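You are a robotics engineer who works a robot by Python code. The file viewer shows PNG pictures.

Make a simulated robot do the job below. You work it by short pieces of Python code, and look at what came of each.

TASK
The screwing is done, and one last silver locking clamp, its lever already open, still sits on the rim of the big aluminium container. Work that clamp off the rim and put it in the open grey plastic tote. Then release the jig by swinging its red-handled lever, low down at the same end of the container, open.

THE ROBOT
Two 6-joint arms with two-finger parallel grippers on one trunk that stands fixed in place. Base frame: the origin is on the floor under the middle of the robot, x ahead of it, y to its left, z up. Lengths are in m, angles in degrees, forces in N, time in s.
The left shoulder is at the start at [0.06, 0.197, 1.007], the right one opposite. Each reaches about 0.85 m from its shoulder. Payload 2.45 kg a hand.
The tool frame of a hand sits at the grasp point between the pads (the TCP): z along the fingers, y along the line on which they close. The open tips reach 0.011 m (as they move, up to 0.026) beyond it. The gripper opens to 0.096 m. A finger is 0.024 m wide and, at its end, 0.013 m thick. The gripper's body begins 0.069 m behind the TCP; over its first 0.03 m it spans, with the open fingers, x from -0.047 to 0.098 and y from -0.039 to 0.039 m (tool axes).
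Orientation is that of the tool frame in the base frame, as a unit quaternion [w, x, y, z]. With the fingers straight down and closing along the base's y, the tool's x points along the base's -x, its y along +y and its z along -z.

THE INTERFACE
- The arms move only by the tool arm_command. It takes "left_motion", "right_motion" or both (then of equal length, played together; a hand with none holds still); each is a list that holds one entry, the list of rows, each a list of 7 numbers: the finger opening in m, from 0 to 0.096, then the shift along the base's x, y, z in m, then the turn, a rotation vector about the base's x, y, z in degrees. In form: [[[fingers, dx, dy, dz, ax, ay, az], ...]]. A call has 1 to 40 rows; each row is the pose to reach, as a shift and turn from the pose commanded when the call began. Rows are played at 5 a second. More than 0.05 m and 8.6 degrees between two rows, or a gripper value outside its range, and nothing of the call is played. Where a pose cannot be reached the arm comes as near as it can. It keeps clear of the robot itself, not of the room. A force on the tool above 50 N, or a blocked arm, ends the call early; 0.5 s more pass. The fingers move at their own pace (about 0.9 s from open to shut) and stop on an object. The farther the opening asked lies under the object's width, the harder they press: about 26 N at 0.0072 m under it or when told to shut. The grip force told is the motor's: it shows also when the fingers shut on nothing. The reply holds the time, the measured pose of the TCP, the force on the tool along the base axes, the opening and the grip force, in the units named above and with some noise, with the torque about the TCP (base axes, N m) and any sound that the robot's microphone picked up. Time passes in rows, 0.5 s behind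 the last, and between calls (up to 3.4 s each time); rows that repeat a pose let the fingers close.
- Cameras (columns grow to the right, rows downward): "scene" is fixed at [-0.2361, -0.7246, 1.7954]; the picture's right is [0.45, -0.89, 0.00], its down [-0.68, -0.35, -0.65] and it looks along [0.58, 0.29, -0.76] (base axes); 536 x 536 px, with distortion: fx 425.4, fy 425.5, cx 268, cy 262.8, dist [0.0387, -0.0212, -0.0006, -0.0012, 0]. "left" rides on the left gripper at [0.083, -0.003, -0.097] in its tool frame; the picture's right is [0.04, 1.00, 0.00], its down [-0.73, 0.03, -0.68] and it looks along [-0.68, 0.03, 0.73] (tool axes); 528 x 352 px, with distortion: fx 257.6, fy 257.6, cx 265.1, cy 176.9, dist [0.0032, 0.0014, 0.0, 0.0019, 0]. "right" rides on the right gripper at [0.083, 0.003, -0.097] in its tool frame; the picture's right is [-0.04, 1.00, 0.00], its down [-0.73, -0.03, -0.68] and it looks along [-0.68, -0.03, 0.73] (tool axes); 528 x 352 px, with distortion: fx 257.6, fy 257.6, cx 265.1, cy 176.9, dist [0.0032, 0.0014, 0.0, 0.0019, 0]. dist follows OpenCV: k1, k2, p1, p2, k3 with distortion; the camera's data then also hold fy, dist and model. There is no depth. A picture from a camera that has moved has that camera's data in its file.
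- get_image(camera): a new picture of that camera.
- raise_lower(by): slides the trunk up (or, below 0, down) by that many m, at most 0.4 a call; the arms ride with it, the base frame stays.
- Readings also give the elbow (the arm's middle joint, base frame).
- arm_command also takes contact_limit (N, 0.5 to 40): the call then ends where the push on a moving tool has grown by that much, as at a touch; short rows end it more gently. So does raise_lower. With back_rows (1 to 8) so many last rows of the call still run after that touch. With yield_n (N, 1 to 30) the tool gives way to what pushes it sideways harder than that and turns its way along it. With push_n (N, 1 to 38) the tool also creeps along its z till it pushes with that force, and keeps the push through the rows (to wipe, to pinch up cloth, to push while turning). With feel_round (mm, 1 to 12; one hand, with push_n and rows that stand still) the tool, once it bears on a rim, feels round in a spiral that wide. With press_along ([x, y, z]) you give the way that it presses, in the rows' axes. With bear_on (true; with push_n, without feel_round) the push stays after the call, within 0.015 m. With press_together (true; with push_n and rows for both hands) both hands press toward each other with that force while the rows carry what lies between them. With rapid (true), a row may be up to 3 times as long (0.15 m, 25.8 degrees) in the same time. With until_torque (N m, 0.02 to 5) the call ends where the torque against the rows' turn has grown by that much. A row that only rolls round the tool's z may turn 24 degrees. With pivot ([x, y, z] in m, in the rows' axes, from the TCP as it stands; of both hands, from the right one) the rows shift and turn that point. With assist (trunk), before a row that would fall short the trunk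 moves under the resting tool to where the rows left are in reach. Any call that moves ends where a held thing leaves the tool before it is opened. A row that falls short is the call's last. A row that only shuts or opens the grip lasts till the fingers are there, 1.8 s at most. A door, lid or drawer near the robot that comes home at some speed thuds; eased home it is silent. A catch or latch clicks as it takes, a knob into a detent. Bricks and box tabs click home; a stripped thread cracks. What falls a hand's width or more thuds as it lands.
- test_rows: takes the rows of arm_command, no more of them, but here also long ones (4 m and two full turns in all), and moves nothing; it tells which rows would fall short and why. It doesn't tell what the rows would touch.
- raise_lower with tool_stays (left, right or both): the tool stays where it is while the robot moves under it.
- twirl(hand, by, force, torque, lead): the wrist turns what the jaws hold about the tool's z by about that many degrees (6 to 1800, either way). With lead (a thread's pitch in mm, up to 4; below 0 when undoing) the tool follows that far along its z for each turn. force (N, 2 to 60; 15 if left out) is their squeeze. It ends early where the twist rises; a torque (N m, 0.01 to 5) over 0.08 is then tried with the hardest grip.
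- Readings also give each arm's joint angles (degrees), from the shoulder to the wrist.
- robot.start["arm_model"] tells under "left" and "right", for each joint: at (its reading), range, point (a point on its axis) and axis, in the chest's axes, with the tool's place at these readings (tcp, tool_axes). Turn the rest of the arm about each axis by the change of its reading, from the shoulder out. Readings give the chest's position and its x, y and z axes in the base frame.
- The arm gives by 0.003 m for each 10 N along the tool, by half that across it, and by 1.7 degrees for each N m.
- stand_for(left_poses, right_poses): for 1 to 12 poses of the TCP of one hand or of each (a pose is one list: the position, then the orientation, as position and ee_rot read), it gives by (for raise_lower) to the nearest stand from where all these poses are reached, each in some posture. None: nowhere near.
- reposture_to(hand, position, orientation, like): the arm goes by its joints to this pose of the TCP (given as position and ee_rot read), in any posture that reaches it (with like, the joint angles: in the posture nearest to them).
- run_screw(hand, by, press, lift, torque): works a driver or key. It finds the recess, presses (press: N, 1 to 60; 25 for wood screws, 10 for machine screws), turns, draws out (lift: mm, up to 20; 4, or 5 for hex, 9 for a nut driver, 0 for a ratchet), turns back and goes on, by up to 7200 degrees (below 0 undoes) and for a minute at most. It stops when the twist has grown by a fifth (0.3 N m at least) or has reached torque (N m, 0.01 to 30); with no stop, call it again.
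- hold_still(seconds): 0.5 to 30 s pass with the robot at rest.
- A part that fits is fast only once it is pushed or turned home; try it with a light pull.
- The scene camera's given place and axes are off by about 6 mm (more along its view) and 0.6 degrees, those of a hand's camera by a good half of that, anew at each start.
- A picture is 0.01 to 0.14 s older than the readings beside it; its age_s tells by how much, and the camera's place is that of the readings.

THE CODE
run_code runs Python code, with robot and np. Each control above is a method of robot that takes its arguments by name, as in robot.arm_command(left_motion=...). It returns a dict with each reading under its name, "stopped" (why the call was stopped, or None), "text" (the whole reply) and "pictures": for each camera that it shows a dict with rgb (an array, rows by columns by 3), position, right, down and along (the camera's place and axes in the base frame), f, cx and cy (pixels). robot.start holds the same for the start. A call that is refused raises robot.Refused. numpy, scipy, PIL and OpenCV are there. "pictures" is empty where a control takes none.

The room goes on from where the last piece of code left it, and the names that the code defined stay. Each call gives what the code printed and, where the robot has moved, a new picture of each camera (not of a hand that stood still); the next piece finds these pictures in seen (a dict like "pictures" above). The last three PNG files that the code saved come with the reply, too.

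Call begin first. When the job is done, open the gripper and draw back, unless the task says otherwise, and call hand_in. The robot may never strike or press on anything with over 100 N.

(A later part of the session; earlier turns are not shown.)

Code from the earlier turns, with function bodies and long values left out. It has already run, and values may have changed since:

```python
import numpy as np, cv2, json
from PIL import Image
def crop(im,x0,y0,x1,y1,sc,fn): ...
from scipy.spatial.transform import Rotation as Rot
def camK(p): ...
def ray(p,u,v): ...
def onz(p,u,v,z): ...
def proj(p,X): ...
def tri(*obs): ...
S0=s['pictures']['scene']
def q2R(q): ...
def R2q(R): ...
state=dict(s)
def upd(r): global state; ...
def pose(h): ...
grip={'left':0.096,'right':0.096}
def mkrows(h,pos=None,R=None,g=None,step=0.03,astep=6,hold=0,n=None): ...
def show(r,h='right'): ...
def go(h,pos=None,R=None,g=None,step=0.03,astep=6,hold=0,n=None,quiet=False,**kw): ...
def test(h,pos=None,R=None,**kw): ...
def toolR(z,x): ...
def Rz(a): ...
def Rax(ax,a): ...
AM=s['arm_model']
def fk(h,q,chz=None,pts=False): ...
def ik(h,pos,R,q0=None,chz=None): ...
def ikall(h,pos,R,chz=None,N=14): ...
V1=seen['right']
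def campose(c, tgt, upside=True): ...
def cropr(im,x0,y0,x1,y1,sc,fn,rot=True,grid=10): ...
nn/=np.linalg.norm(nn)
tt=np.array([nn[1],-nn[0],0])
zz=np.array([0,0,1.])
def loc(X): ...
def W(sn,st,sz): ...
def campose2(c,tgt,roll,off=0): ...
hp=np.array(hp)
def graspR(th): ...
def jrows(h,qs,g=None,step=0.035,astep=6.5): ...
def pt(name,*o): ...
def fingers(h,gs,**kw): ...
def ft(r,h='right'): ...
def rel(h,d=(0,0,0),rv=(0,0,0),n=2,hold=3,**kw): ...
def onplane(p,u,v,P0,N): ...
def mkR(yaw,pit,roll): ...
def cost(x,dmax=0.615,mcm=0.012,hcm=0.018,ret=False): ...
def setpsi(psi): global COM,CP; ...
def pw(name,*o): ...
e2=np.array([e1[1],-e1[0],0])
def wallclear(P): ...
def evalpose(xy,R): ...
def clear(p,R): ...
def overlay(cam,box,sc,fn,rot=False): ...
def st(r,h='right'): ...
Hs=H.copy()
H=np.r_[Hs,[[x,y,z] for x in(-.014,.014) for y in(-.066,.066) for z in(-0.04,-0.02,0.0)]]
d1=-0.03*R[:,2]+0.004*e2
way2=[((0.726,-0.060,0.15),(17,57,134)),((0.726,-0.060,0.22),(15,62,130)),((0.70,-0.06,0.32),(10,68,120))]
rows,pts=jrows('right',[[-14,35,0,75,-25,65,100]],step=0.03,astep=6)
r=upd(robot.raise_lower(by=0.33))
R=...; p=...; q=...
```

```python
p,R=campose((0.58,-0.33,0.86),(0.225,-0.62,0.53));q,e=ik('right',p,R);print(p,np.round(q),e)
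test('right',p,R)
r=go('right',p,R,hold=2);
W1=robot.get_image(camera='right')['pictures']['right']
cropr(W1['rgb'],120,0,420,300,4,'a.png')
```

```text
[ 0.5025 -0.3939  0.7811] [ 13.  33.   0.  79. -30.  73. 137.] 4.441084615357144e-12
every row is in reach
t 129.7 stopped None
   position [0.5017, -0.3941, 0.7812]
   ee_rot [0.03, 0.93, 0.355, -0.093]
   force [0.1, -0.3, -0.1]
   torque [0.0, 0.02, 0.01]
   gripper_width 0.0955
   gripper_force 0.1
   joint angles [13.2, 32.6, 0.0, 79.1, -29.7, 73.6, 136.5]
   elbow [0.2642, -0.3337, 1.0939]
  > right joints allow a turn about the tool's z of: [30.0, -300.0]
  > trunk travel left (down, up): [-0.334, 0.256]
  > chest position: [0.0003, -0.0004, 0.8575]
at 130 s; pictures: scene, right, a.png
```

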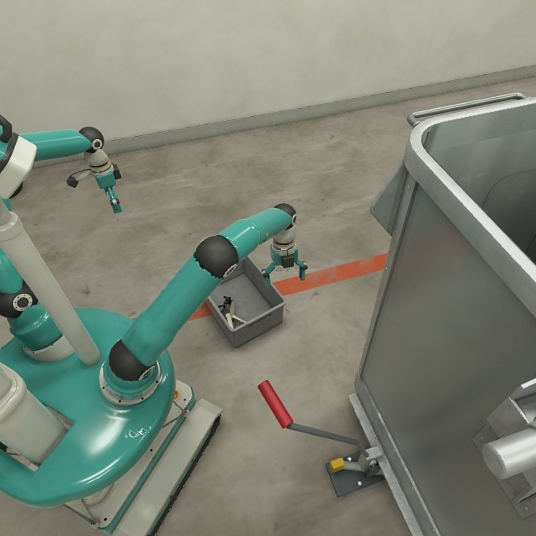

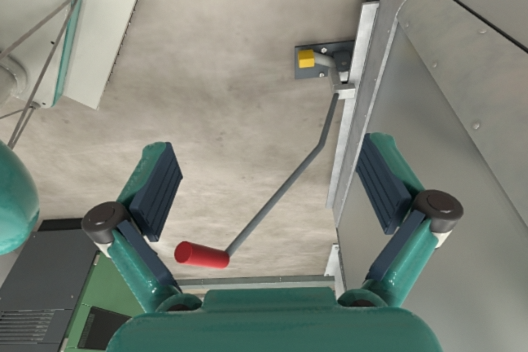

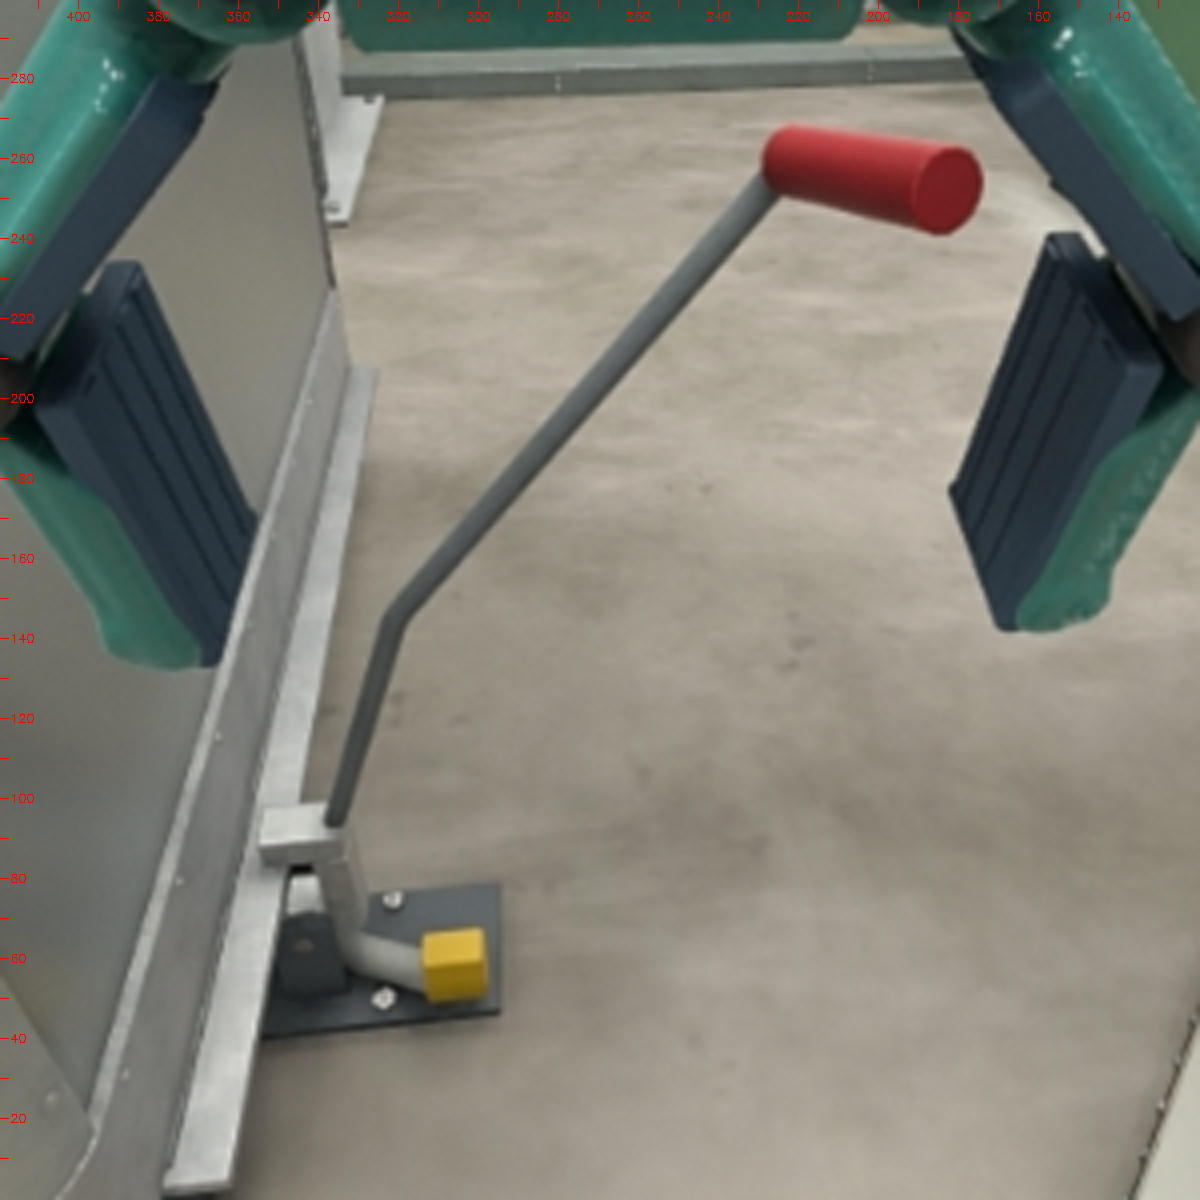

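```python
def pw(name,*o):
    X,e=tri(*o);print(name,X,'loc',loc(X),e);return X
Ht=pw('tip',(W1,182.5,252),(S0,262.3,382.8))
Hr=pw('root',(W1,223,259.3),(S0,287.3,424.3))
K=pw('kink',(W1,320.5,146),(S0,357,442))
B=pw('rod base',(W1,336,94),(S0,366.5,455))
pw('yellow',(W1,306,62),(S0,337,462.3))
pw('plate c1',(W1,294.5,46.5),(S0,325.3,463.5))
pw('plate c2',(W1,294.3,78.5),(S0,337.5,496.5))
pw('bolt1',(W1,323.6,50),(S0,349,458.3));pw('bolt2',(W1,321.3,74.5),(S0,359,483))
pw('piv',(W1,344,63),(S0,373,465))
pw('bar end',(W1,362,2.5),(S0,347.5,395))
print(Ht-Hr,np.linalg.norm(Ht-Hr))
cropr(W1['rgb'],285,30,375,110,12,'a.png')
cropr(S0['rgb'],320,435,395,505,13,'b.png',rot=False)
```

```text
tip [ 0.1947 -0.4845  0.718 ] loc [ 0.3661  0.0048 -0.572 ] [0.0027 0.0027]
root [ 0.1357 -0.5899  0.6924] loc [ 0.3355 -0.1121 -0.5976] [0.0005 0.0005]
kink [ 0.285  -0.7706  0.3906] loc [ 0.1025 -0.1386 -0.8994] [0.005 0.005]
rod base [ 0.3373 -0.8229  0.1776] loc [ 0.0286 -0.14   -1.1124] [0.0053 0.0053]
yellow [ 0.3064 -0.7381  0.0486] loc [ 0.1097 -0.1003 -1.2414] [0.0061 0.0061]
plate c1 [ 0.2995 -0.6981 -0.0117] loc [ 0.1424 -0.0763 -1.3017] [0.0072 0.0072]
plate c2 [ 0.2131 -0.7828 -0.0112] loc [ 0.1459 -0.1973 -1.3012] [0.0068 0.0068]
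bolt1 [ 0.357  -0.776   0.0003] loc [ 0.047  -0.0924 -1.2897] [0.0058 0.0058]
bolt2 [ 0.2916 -0.8406 -0.0007] loc [ 0.0492 -0.1845 -1.2907] [0.0052 0.0052]
piv [ 0.3742 -0.8667  0.0038] loc [-0.0284 -0.1459 -1.2862] [0.0073 0.0073]
bar end [ 0.5316 -0.6843  0.1418] loc [-0.0151  0.0947 -1.1482] [0.0068 0.0068]
[0.0591 0.1054 0.0257] 0.12352433811970596
at 130 s; pictures: a.png, b.png
```

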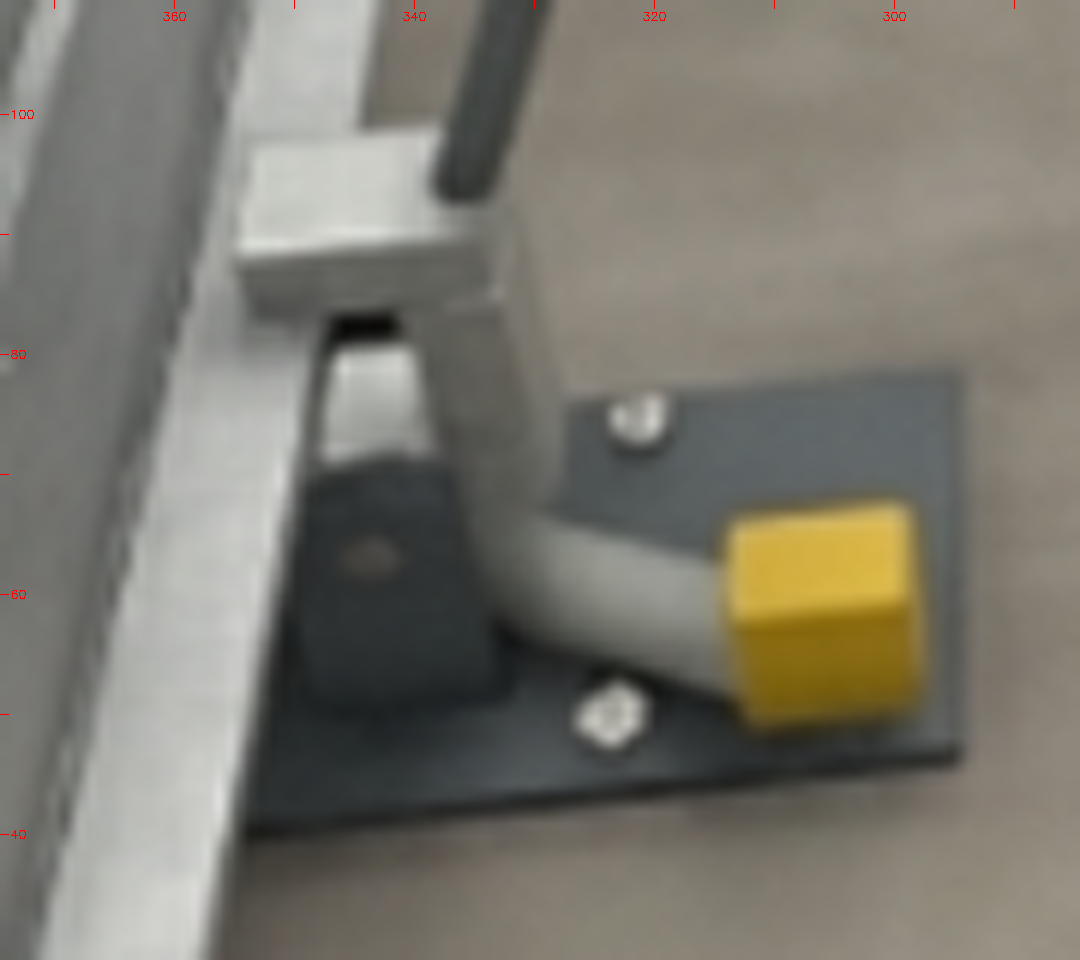

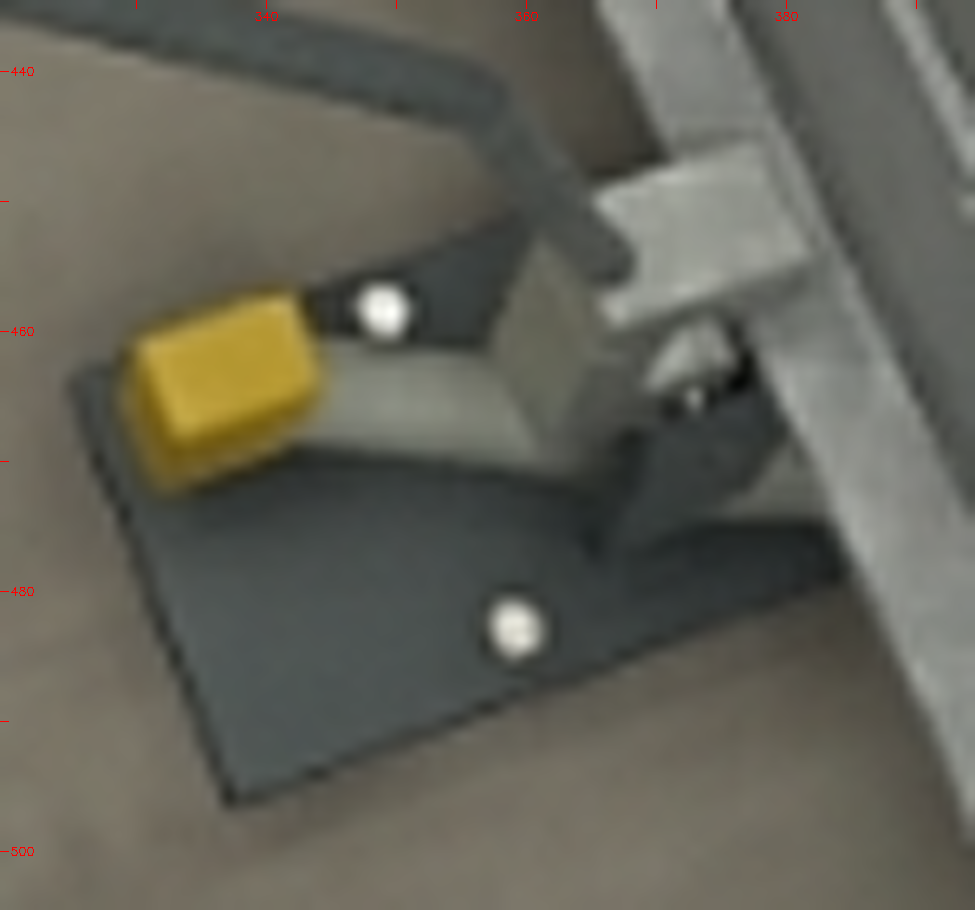

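```python
def segd(a,b,c,d):
    A=a+np.linspace(0,1,25)[:,None]*(b-a);Bq=c+np.linspace(0,1,25)[:,None]*(d-c)
    return np.linalg.norm(A[:,None]-Bq[None],axis=2).min()
def armclear(q,chz=None,segs=None):
    p,R,P=fk('right',q,chz,True);segs=segs or [(Ht,Hr),(Hr,K),(K,B)]
    L=[(P[1],P[3]),(P[3],P[5]),(P[5],p)]
    return [round(float(min(segd(a,b,c,d) for c,d in segs)),3) for a,b in L]
for c in[(0.53,-0.47,0.33),(0.50,-0.52,0.28),(0.45,-0.5,0.25)]:
    p,R=campose(c,(0.33,-0.82,0.12))
    for chz in(0.53,0.6):
        q,e=ik('right',p,R,chz=chz);print(c,chz,p,loc(p),np.round(q),round(e,2),armclear(q,chz))
for chz in(0.85,0.75,0.65,0.55):print(armclear(state['right_joint angles'],chz))
```

```text
(0.53, -0.47, 0.33) 0.53 [ 0.4755 -0.5663  0.2663] [ 0.1071  0.1407 -1.0237] [ 34.  52.   0.  70. -47.  54. 113.] 0.0 [0.149, 0.149, 0.284]
(0.53, -0.47, 0.33) 0.6 [ 0.4755 -0.5663  0.2663] [ 0.1071  0.1407 -1.0237] [ 36.  61.   0.  66. -49.  50. 115.] 0.0 [0.144, 0.148, 0.284]
(0.5, -0.52, 0.28) 0.53 [ 0.4445 -0.619   0.2214] [ 0.0929  0.0813 -1.0686] [ 40.  58.   0.  66. -51.  50. 110.] 0.0 [0.157, 0.157, 0.226]
(0.5, -0.52, 0.28) 0.6 [ 0.4445 -0.619   0.2214] [ 0.0929  0.0813 -1.0686] [ 42.  68.   0.  58. -53.  48. 112.] 0.0 [0.152, 0.155, 0.226]
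(0.45, -0.5, 0.25) 0.53 [ 0.4093 -0.6101  0.1996] [ 0.1245  0.0633 -1.0904] [ 42.  55.   0.  81. -69.  42. 122.] 0.0 [0.137, 0.137, 0.219]
(0.45, -0.5, 0.25) 0.6 [ 0.4093 -0.6101  0.1996] [ 0.1245  0.0633 -1.0904] [ 44.  65.   0.  74. -73.  39. 125.] 0.0 [0.134, 0.136, 0.219]
[0.327, 0.395, 0.324]
[0.267, 0.31, 0.322]
[0.214, 0.234, 0.34]
[0.177, 0.179, 0.358]
at 130 s; pictures: none, as the robot has not moved
```

```python
r=upd(robot.raise_lower(by=-0.28));st(r)
p,R=campose((0.485,-0.465,0.30),(0.33,-0.82,0.13));q,e=ik('right',p,R);print(p,loc(p),np.round(q),e,armclear(q))
test('right',p,R)
r=go('right',p,R,step=0.02,astep=4,hold=2,quiet=True);st(r)
W2=robot.get_image(camera='right')['pictures']['right']
cropr(W2['rgb'],170,70,370,250,6,'a.png')
```

```text
None [0.5022, -0.3944, 0.502] F [0.4, 0.7, -0.3] T [0.02, -0.01, 0.0] [13.1, 32.6, 0.0, 79.3, -29.8, 73.4, 136.5] 0.0955 []
[ 0.4396 -0.5703  0.2438] [ 0.1303  0.1129 -1.0462] [ 38.  57.   0.  79. -63.  44. 122.] 3.0056359708664e-14 [0.131, 0.132, 0.263]
every row is in reach
None [0.4397, -0.571, 0.243] F [0.4, 0.4, 0.2] T [0.0, 0.01, 0.01] [37.8, 56.5, 0.0, 79.3, -62.6, 43.6, 122.6] 0.0955 []
at 138 s; pictures: scene, right, left, a.png
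```

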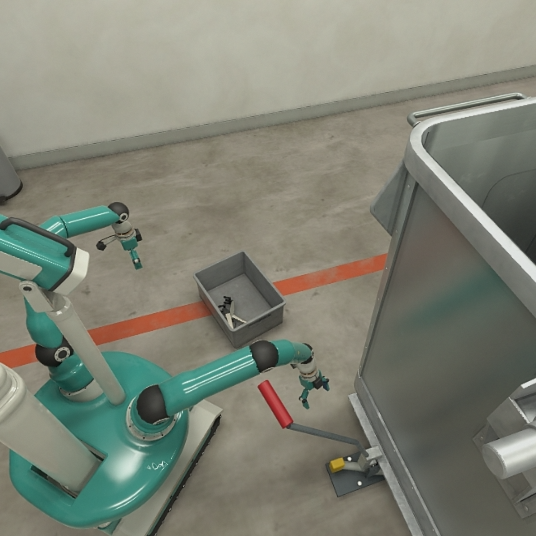

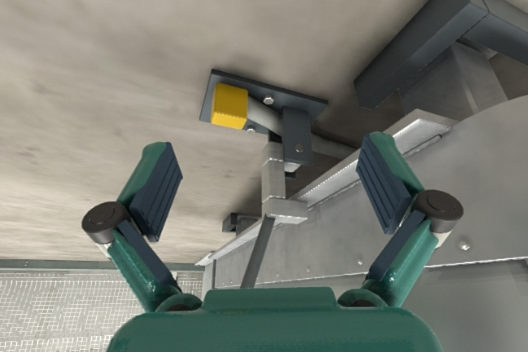

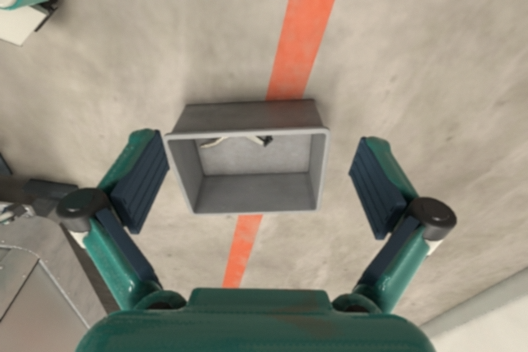

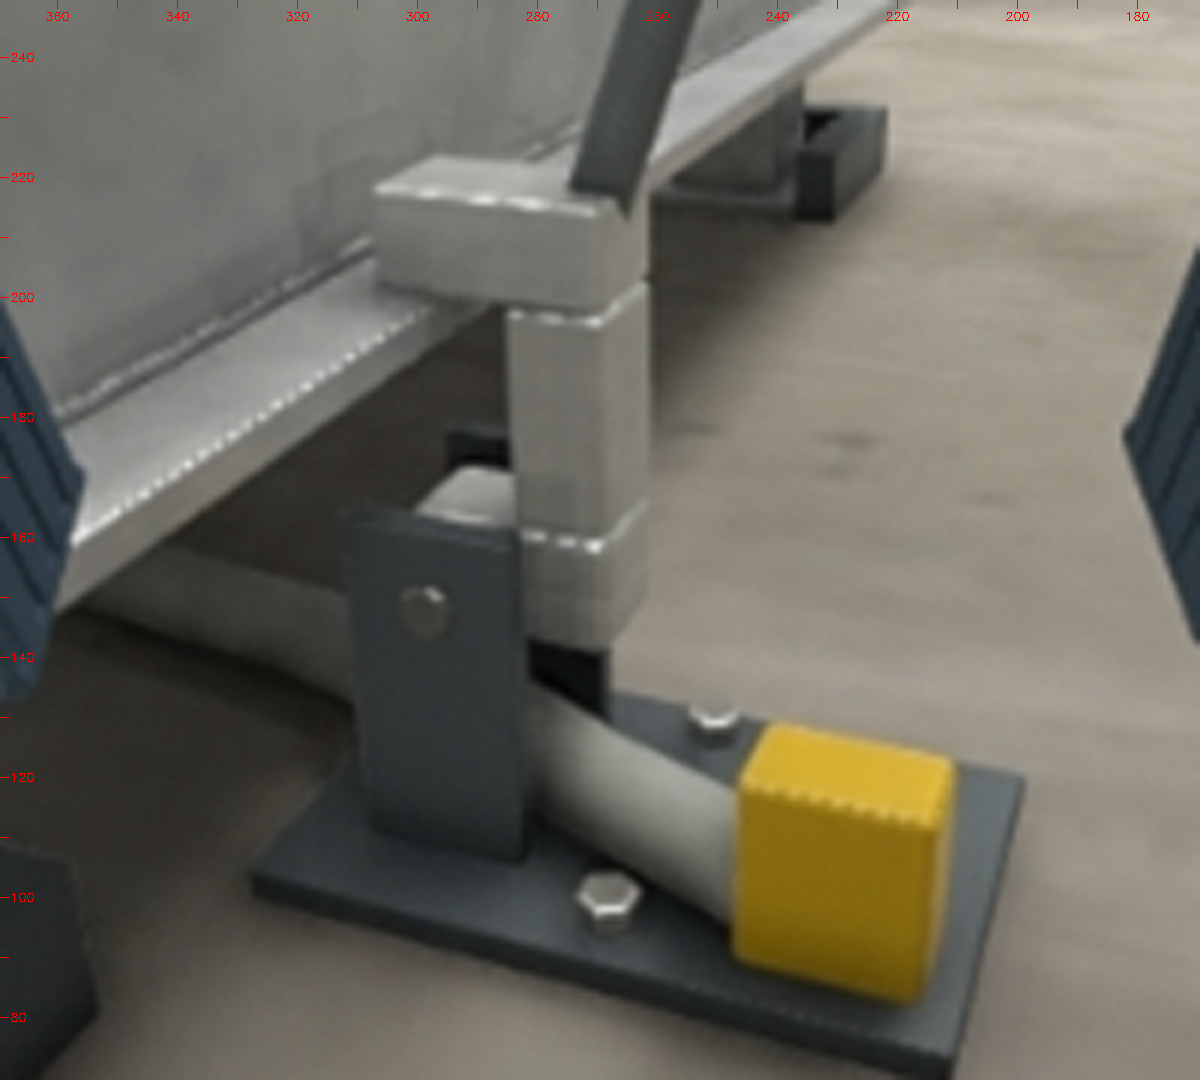

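```python
Pin=pw('pin near end',(W2,298.7,147.5),(W1,343.7,63.2))
c1=pw('plate c1',(W2,211,74),(W1,294.5,47))
c2=pw('plate c2',(W2,198.5,120),(W1,294.3,78.3))
b1=pw('bolt1',(W2,268,101),(W1,323.6,50));b2=pw('bolt2',(W2,250.5,131),(W1,321.3,74.5))
pw('hook tip near top',(W2,307,218),(W1,355,88.3))
pw('hook back near top',(W2,270,215),(W1,334,89.5))
pw('rod base',(W2,268.5,218),(W1,336,94))
pw('yellow top near outer',(W2,213.5,113),(W1,298.5,59.5))
for a,b in((c1,c2),(b1,b2)):print(np.degrees(np.arctan2((a-b)[1],(a-b)[0])))
a=onz(W2,211,74,0.011);b=onz(W2,198.5,120,0.011);c=onz(W2,327.5,103.7,0.011);print(a,b,c,np.degrees(np.arctan2((a-b)[1],(a-b)[0])),np.degrees(np.arctan2((a-c)[1],(a-c)[0])))
```

```text
pin near end [ 0.3924 -0.8052  0.0927] loc [ 0.0012 -0.0889 -1.1973] [0.0016 0.0016]
plate c1 [ 0.3067 -0.6813  0.0199] loc [ 0.1489 -0.0592 -1.2701] [0.0022 0.0022]
plate c2 [ 0.2241 -0.7627  0.0178] loc [ 0.1519 -0.1751 -1.2722] [0.0021 0.0021]
bolt1 [ 0.3622 -0.7568  0.0284] loc [ 0.0566 -0.0751 -1.2616] [0.001 0.001]
bolt2 [ 0.2993 -0.8206  0.0264] loc [ 0.0575 -0.1646 -1.2636] [0.0015 0.0015]
hook tip near top [ 0.3915 -0.8304  0.1985] loc [-0.0156 -0.1077 -1.0915] [0.0014 0.0014]
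hook back near top [ 0.3509 -0.7847  0.201 ] loc [ 0.0453 -0.103  -1.089 ] [0.0021 0.0021]
rod base [ 0.3428 -0.8023  0.1999] loc [ 0.0389 -0.1213 -1.0901] [0.0005 0.0005]
yellow top near outer [ 0.3052 -0.6964  0.0756] loc [ 0.1395 -0.0711 -1.2144] [0.0028 0.0028]
44.59396637032728
45.46468144373934
[ 0.3027 -0.6896  0.011 ] [ 0.2192 -0.7714  0.011 ] [ 0.4433 -0.8221  0.011 ] 44.40851235927987 136.7050037088496
at 138 s; pictures: none, as the robot has not moved
```

```python
p,R=campose((0.58,-0.33,0.58),(0.225,-0.62,0.25))
r=go('right',p,R,step=0.025,astep=5,quiet=True);st(r)
r=upd(robot.raise_lower(by=0.38));st(r)
p,R=campose((0.42,-0.45,0.92),(0.17,-0.56,0.70));q,e=ik('right',p,R);print(p,loc(p),np.round(q),e,armclear(q))
test('right',p,R)
```

```text
None [0.5015, -0.3929, 0.5027] F [-1.1, 0.2, -0.2] T [-0.01, -0.01, 0.01] [12.9, 32.3, 0.0, 79.9, -29.8, 73.0, 137.3] 0.0955 []
None [0.5017, -0.3918, 0.881] F [-0.1, 0.2, 0.4] T [0.01, -0.03, 0.02] [12.7, 32.0, 0.0, 79.7, -29.7, 73.5, 137.2] 0.0955 []
[ 0.3323 -0.4891  0.8358] [ 0.2638  0.0969 -0.4542] [ 37.  15.   0. 108. -30.  53. 136.] 1.850568439432438e-14 [0.396, 0.376, 0.181]
every row is in reach
at 146 s; pictures: scene, right, left
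```

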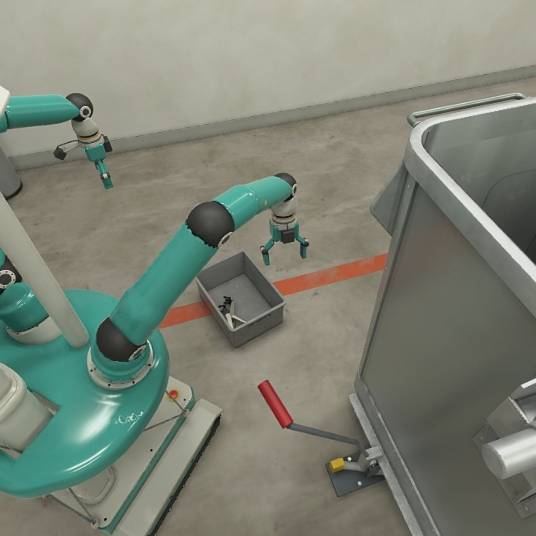

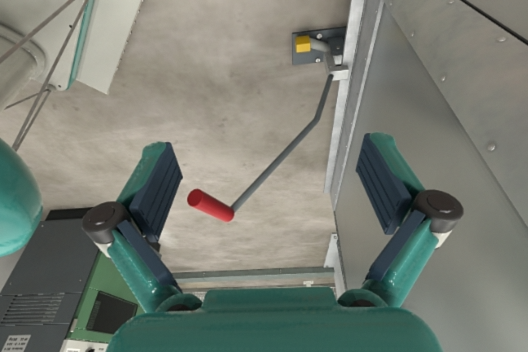

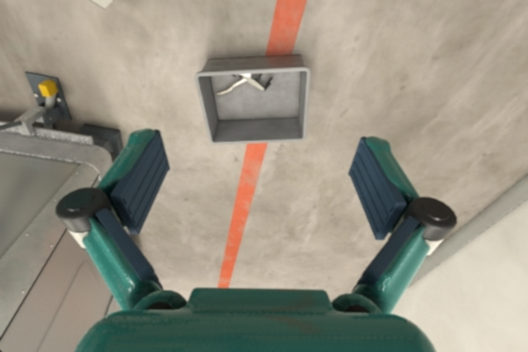

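```python
W3=seen['right']
r=go('right',p,R,hold=2,quiet=True);st(r)
W4=robot.get_image(camera='right')['pictures']['right']
p,R=campose((0.31,-0.37,0.92),(0.17,-0.54,0.70));q,e=ik('right',p,R);print(p,loc(p),np.round(q),e,armclear(q))
t=test('right',p,R)['text']
if 'every' in t:
    r=go('right',p,R,hold=2,quiet=True);st(r)
W5=robot.get_image(camera='right')['pictures']['right']
cropr(W4['rgb'],170,100,370,250,5,'a.png',rot=False);cropr(W5['rgb'],170,100,370,250,5,'b.png',rot=False)
```

```text
None [0.3322, -0.4879, 0.837] F [-0.1, 0.4, -0.1] T [0.03, -0.02, 0.03] [36.9, 14.4, 0.0, 108.5, -29.5, 52.7, 135.4] 0.0955 []
[ 0.2554 -0.4371  0.826 ] [ 0.3553  0.081  -0.464 ] [ 43.   1.   0. 132. -29.  36. 106.] 3.47415660994166e-14 [0.396, 0.34, 0.133]
every row is in reach
None [0.2544, -0.4387, 0.8277] F [-0.3, -0.3, 0.4] T [-0.01, 0.01, -0.02] [43.0, 0.7, 0.0, 131.6, -29.2, 37.0, 106.5] 0.0955 []
at 150 s; pictures: scene, right, a.png, b.png
```

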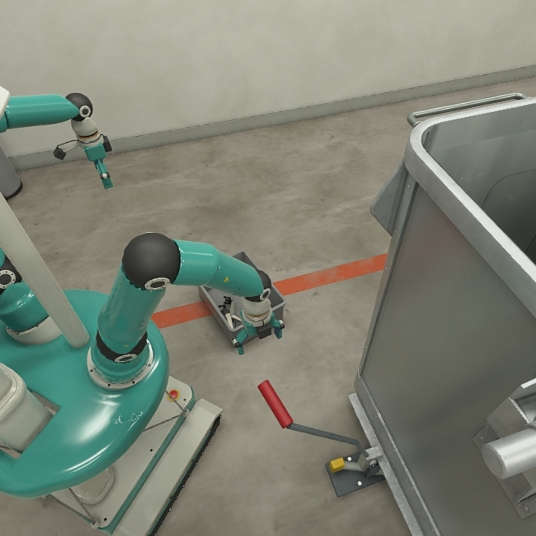

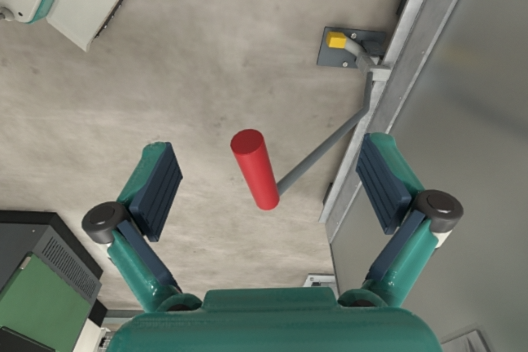

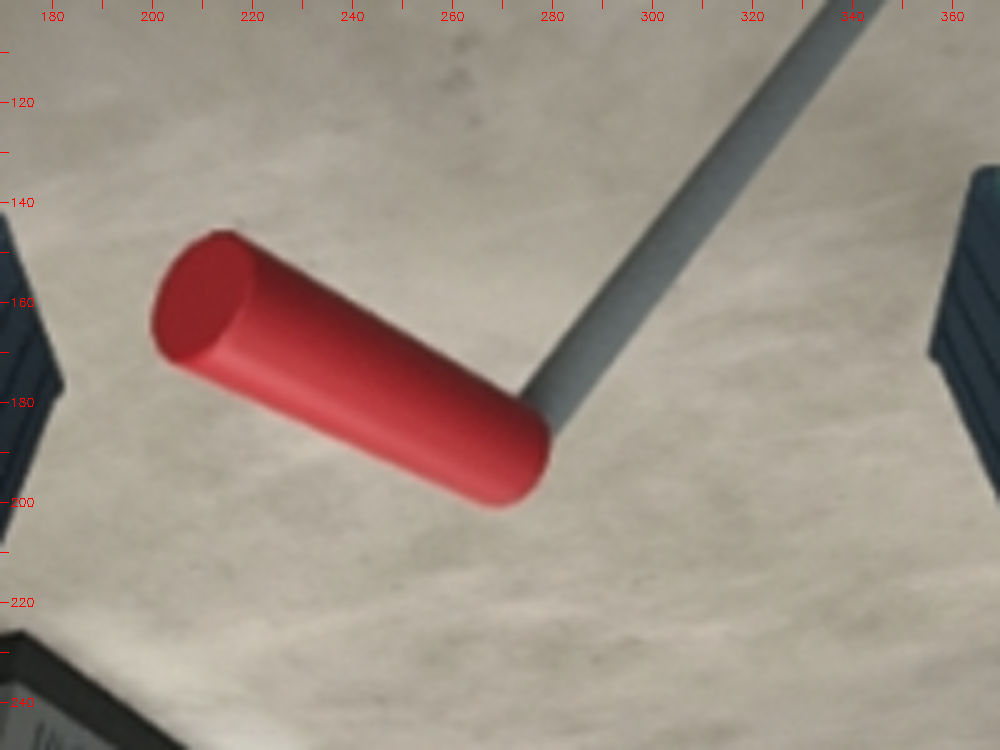

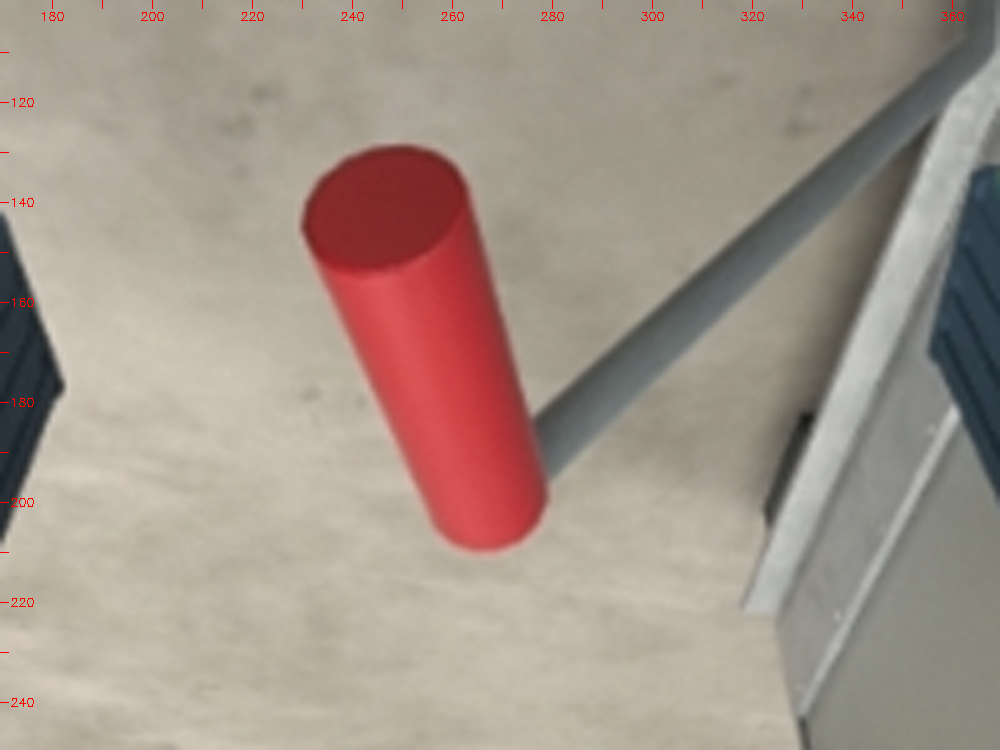

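```python
Ht=pw('tip',(W4,210.2,159),(W5,246.6,141.2),(W1,182.5,252))
Hr=pw('root',(W4,269.8,190),(W5,267.3,199.3),(W1,222.5,259.3))
pw('tip+S',(W4,210.2,159),(W5,246.6,141.2),(S0,262.3,382.8));pw('root+S',(W4,269.8,190),(W5,267.3,199.3),(S0,287.3,424.3))
hd=Ht-Hr;print(hd,np.linalg.norm(hd),[hd@nn,hd@tt]);hd/=np.linalg.norm(hd)
print('dia',33.5/257.6*(Ht-W5['position'])@W5['along'])
```

```text
tip [ 0.2002 -0.4779  0.7199] loc [ 0.3667  0.0133 -0.5701] [0.0003 0.0018 0.0016]
root [ 0.1422 -0.581   0.6946] loc [ 0.3369 -0.1012 -0.5954] [0.0018 0.0015 0.0031]
tip+S [ 0.1962 -0.4816  0.7134] loc [ 0.3671  0.0079 -0.5766] [0.0033 0.0019 0.0046]
root+S [ 0.1359 -0.5864  0.6876] loc [ 0.3377 -0.1094 -0.6024] [0.0037 0.0001 0.0037]
[0.0581 0.1031 0.0253] 0.12104532864941576 [np.float64(0.029757426609819365), np.float64(0.11456727647391109)]
dia 0.032326861238929055
at 150 s; pictures: none, as the robot has not moved
```

```python
Hr=np.array([0.141,-0.582,0.693]);Ht=np.array([0.199,-0.479,0.718]);hd=(Ht-Hr)/np.linalg.norm(Ht-Hr)
kax=-np.array([np.cos(np.radians(45.5)),np.sin(np.radians(45.5)),0]);PV=W(-0.002,-0.125,0.087-1.29)
def swing(X,d):return PV+Rax(kax,d)@(np.array(X)-PV)
for d in(0,10,20,30,40):print(d,swing(Ht,d),swing(Hr,d))
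def hgrasp(al,be,flip):
    dn=-zz-hd*(hd@-zz);dn/=np.linalg.norm(dn);side=np.cross(hd,dn)
    if side@nn<0:side=-side
    z0=np.cos(np.radians(al))*dn+np.sin(np.radians(al))*side
    z=np.cos(np.radians(be))*z0-np.sin(np.radians(be))*hd
    return toolR(z,(np.cos(np.radians(be))*hd+np.sin(np.radians(be))*z0)*(1 if not flip else -1))
Hm=Hr+hd*0.062
rg=np.array(AM['right']['range'])
out=[]
for chz in(1.10,0.95):
  for al in(0,20,40,60):
    for be in(-30,0,25,50):
      R=hgrasp(al,be,0);q=state['right_joint angles'];Q=[];last=-1
      for d in range(0,41,5):
        q,e=ik('right',swing(Hm,d),Rax(kax,d)@R,q,chz)
        if e>0.05:break
        Q.append(q);last=d
      if Q:
        Q=np.array(Q);print(chz,al,be,last,np.round(Q[0]),np.round(Q[min(5,len(Q)-1)]),np.round(Q[-1]))
```

```text
0 [ 0.199 -0.479  0.718] [ 0.141 -0.582  0.693]
10 [ 0.1249 -0.4061  0.6441] [ 0.0696 -0.5119  0.6249]
20 [ 0.061  -0.3434  0.5534] [ 0.0078 -0.4511  0.5404]
30 [ 0.0093 -0.2926  0.4484] [-0.0427 -0.4015  0.4422]
40 [-0.0285 -0.2554  0.3325] [-0.0802 -0.3646  0.3331]
1.1 0 -30 30 [86. 59.  0. 82. 24. 58. 14.] [115.  93.   0.  76.  46.  42. -54.] [120. 106.   0.  57.  43.  49. -56.]
1.1 0 0 30 [ 78.  47.   0. 109.  15.  15.  27.] [ 117.   91.    0.  101.  123.   41. -131.] [ 124.  103.    0.   85.  109.   42. -125.]
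1.1 20 -30 35 [80. 65.  0. 67.  8. 73. 38.] [106.  89.   0.  81.  30.  29. -23.] [116. 114.   0.  46.  31.  40. -36.]
1.1 20 0 10 [ 71.  52.   0.  94. -18.  39.  63.] [ 81.  58.   0. 113. -70.   6. 106.] [ 81.  58.   0. 113. -70.   6. 106.]
1.1 20 25 5 [ 62.  51.   0. 109. -72.  33. 122.] [  66.   55.    0.  119. -109.   30.  159.] [  66.   55.    0.  119. -109.   30.  159.]
1.1 20 50 0 [  54.   59.    0.  115. -102.   55.  160.] [  54.   59.    0.  115. -102.   55.  160.] [  54.   59.    0.  115. -102.   55.  160.]
1.1 40 -30 35 [75. 77.  0. 44. -1. 96. 53.] [98. 89.  0. 77. -1. 32. 22.] [107. 110.   0.  51.   8.  31.   1.]
1.1 40 0 25 [ 66.  63.   0.  75. -24.  66.  69.] [  91.   85.    0.  102. -143.   21.  170.] [  91.   85.    0.  102. -143.   21.  170.]
1.1 40 25 15 [ 58.  59.   0.  92. -53.  55.  98.] [  70.   74.    0.  115. -118.   42.  166.] [  70.   74.    0.  115. -118.   42.  166.]
1.1 40 50 10 [ 51.  64.   0. 103. -84.  62. 130.] [  57.   77.    0.  115. -110.   65.  169.] [  57.   77.    0.  115. -110.   65.  169.]
1.1 60 0 35 [ 63.  79.   0.  49. -29.  95.  68.] [ 81.  89.   0.  89. -77.  30. 116.] [  92.  108.    0.   73. -109.   24.  137.]
1.1 60 25 35 [ 55.  71.   0.  74. -49.  78.  84.] [  73.   96.    0.   96. -112.   50.  158.] [  85.  117.    0.   75. -134.   52.  168.]
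1.1 60 50 25 [ 50.  71.   0.  91. -74.  75. 107.] [  67.  109.    0.   90. -118.   76.  170.] [  67.  109.    0.   90. -118.   76.  170.]
0.95 0 -30 35 [85. 36.  0. 96. 23. 66. 18.] [118.  67.   0. 109.  50.  37. -63.] [128.  90.   0.  85.  48.  44. -75.]
0.95 0 0 25 [ 76.  22.   0. 118.   7.  29.  37.] [ 122.   68.    0.  131.  125.   43. -141.] [ 122.   68.    0.  131.  125.   43. -141.]
0.95 0 25 0 [ 64.  19.   0. 132. -84.  19. 135.] [ 64.  19.   0. 132. -84.  19. 135.] [ 64.  19.   0. 132. -84.  19. 135.]
0.95 20 -30 40 [79. 42.  0. 84.  9. 78. 40.] [109.  63.   0. 112.  34.  24. -31.] [124.  95.   0.  81.  47.  30. -64.]
0.95 20 0 35 [ 69.  30.   0. 105. -14.  51.  60.] [107.  62.   0. 135. -19. -34.  25.] [123.  85.   0. 116. -38. -42.  23.]
0.95 20 25 5 [ 58.  26.   0. 119. -53.  41. 102.] [ 62.  27.   0. 133. -81.  30. 131.] [ 62.  27.   0. 133. -81.  30. 131.]
0.95 20 50 5 [ 48.  32.   0. 129. -89.  55. 145.] [  51.   38.    0.  141. -108.   57.  172.] [  51.   38.    0.  141. -108.   57.  172.]
0.95 40 -30 40 [74. 52.  0. 70. -1. 96. 55.] [ 99.  63.   0. 109.  -2.  26.  22.] [114.  91.   0.  87.  27.  15. -27.]
0.95 40 0 20 [ 63.  41.   0.  90. -22.  74.  68.] [  83.   50.    0.  131. -107.   17.  142.] [  83.   50.    0.  131. -107.   17.  142.]
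0.95 40 25 15 [ 54.  36.   0. 106. -46.  63.  91.] [  66.   47.    0.  139. -112.   41.  163.] [  66.   47.    0.  139. -112.   41.  163.]
0.95 40 50 10 [ 46.  39.   0. 119. -75.  65. 121.] [  51.   51.    0.  139. -103.   63.  167.] [  51.   51.    0.  139. -103.   63.  167.]
0.95 60 -30 40 [ 71.  64.   0.  54.  -7. 115.  65.] [ 91.  67.   0. 101. -20.  41.  54.] [104.  92.   0.  84. -25.  20.  42.]
0.95 60 0 40 [ 60.  53.   0.  75. -27.  96.  70.] [ 80.  65.   0. 121. -87.  29. 129.] [  98.   93.    0.  104. -148.   35.  171.]
0.95 60 25 25 [ 52.  48.   0.  93. -46.  83.  82.] [  70.   73.    0.  129. -117.   54.  171.] [  70.   73.    0.  129. -117.   54.  171.]
0.95 60 50 15 [ 45.  47.   0. 110. -68.  78. 103.] [ 52.  66.   0. 132. -97.  69. 160.] [ 52.  66.   0. 132. -97.  69. 160.]
at 150 s; pictures: none, as the robot has not moved
```

```python
pw('trunnion end',(S0,493,461),(V1,55,250))
pw('bracket top corner',(S0,513,398),(V1,100,236))
Rh=hgrasp(28,-28,0);print(Rh, loc(Hm-0.2216*Rh[:,2]))
ppre=Hm-0.09*Rh[:,2]
qpre,e=ik('right',ppre,Rh);print(np.round(qpre),e,armclear(qpre),loc(ppre))
rowsP,pts=jrows('right',[qpre],step=0.025,astep=5);print(len(rowsP));print(loc(pts[::2]))
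print(robot.test_rows(right_motion=[rowsP])['text'])
p0,R0c=pose('right')
def row(p,R,g=0.06):return [g]+(p-p0).tolist()+np.degrees(Rot.from_matrix(R@R0c.T).as_rotvec()).tolist()
rr=[row(ppre,Rh),row(Hm,Rh)]+[row(swing(Hm,d),Rax(kax,d)@Rh) for d in range(4,45,4)]
print(robot.test_rows(right_motion=[rr])['text'])
```

```text
trunnion end [ 0.0495 -0.9137  1.1937] loc [ 0.1728 -0.4051 -0.0963] [0.0015 0.0015]
bracket top corner [ 0.1548 -0.9271  1.1655] loc [ 0.0877 -0.3416 -0.1245] [0.0132 0.0132]
[[ 0.5738  0.817  -0.0567]
 [ 0.5698 -0.3486  0.7442]
 [ 0.5882 -0.4593 -0.6656]] [ 0.2289 -0.154  -0.4367]
[ 77.  49.   0.  57.   3. 103.  47.] 1.4415421632734387e-14 [0.322, 0.281, 0.079] [ 0.3022 -0.0887 -0.5243]
14
[[ 0.3435  0.0635 -0.4649]
 [ 0.3267  0.0345 -0.4733]
 [ 0.3146  0.0085 -0.4827]
 [ 0.3062 -0.0149 -0.4926]
 [ 0.301  -0.0366 -0.5026]
 [ 0.2987 -0.0574 -0.512 ]
 [ 0.3    -0.0782 -0.5206]]
every row is in reach
every row is in reach
at 150 s; pictures: scene
```

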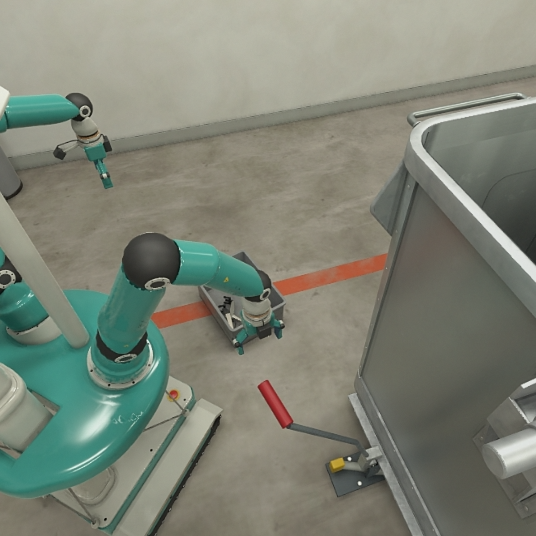

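```python
def ptseg(P,a,b):
    t=np.clip((P-a)@(b-a)/((b-a)@(b-a)),0,1);return np.linalg.norm(P-(a+t[:,None]*(b-a)),axis=1)
mn=[]
for w in rowsP:
    p=p0+w[1:4];R=Rot.from_rotvec(np.radians(w[4:])).as_matrix()@R0c
    P=hp@R.T+p;mn.append(min(ptseg(P,Hr,Ht).min(),ptseg(P,Hr,K).min()))
print(np.round(mn,3));assert min(mn)>0.045
r=upd(robot.arm_command(right_motion=[rowsP]));st(r)
r=go('right',ppre,Rh,hold=2,quiet=True);st(r)
v=robot.get_image(camera='right')['pictures']['right'];W6=v
a=np.ascontiguousarray(cv2.resize(v['rgb'],None,fx=2,fy=2,interpolation=cv2.INTER_CUBIC))
for u in proj(v,np.array([Hr,Hm,Ht])):cv2.circle(a,tuple(int(t) for t in (u+.5)*2),4,(0,255,0),-1)
Image.fromarray(a).save('a.png')
```

```text
[0.103 0.097 0.093 0.091 0.089 0.087 0.088 0.088 0.087 0.085 0.082 0.08
 0.077 0.074]
None [0.1761, -0.5947, 0.7634] F [0.4, -0.8, 0.1] T [-0.04, 0.03, 0.01] [76.8, 48.8, 0.0, 56.8, 3.2, 103.0, 47.2] 0.0955 []
None [0.1757, -0.5958, 0.7677] F [0.4, 0.0, 0.5] T [-0.01, -0.01, 0.0] [76.6, 48.3, 0.0, 56.9, 2.9, 102.7, 47.5] 0.0955 []
at 154 s; pictures: scene, right, a.png
```

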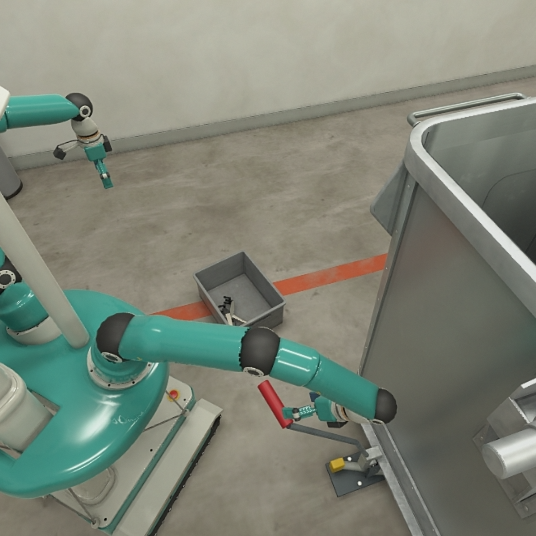

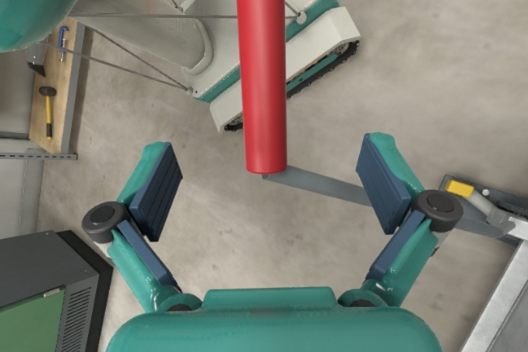

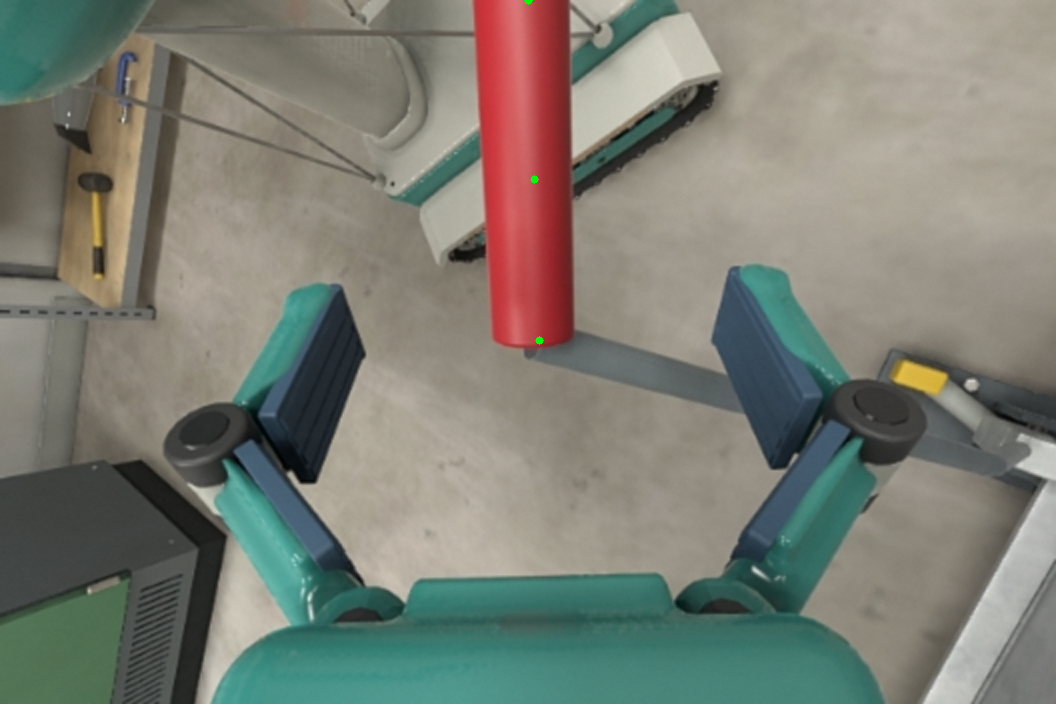

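```python
Hg=Hm-0.002*Rh[:,1]
r=go('right',Hg,Rh,g=0.075,step=0.01,hold=2,contact_limit=5,quiet=True);st(r)
if not r['stopped']:
    W7=robot.get_image(camera='right')['pictures']['right']
    Image.fromarray(cv2.resize(W7['rgb'],None,fx=2,fy=2)).save('a.png')
    r=fingers('right',[0.06,0.048,0.040,0.040])
```

```text
None [0.1712, -0.5275, 0.7056] F [-0.4, -0.1, 0.3] T [0.02, -0.02, 0.0] [76.3, 45.3, 0.0, 80.1, 3.4, 82.7, 46.8] 0.0747 []
t 159.6 stopped None
   position [0.1719, -0.5288, 0.7038]
   ee_rot [-0.374, 0.805, 0.43, 0.166]
   force [-0.5, 0.9, -0.7]
   torque [0.0, -0.02, -0.02]
   gripper_width 0.0399
   gripper_force 0.0
   joint angles [76.2, 45.4, 0.0, 79.9, 3.4, 82.8, 46.9]
   elbow [0.1251, -0.5111, 1.0644]
  > right joints allow a turn about the tool's z of: [120.0, -220.0]
  > trunk travel left (down, up): [-0.434, 0.156]
  > chest position: [0.0004, -0.0004, 0.9543]
at 160 s; pictures: scene, right, a.png
```

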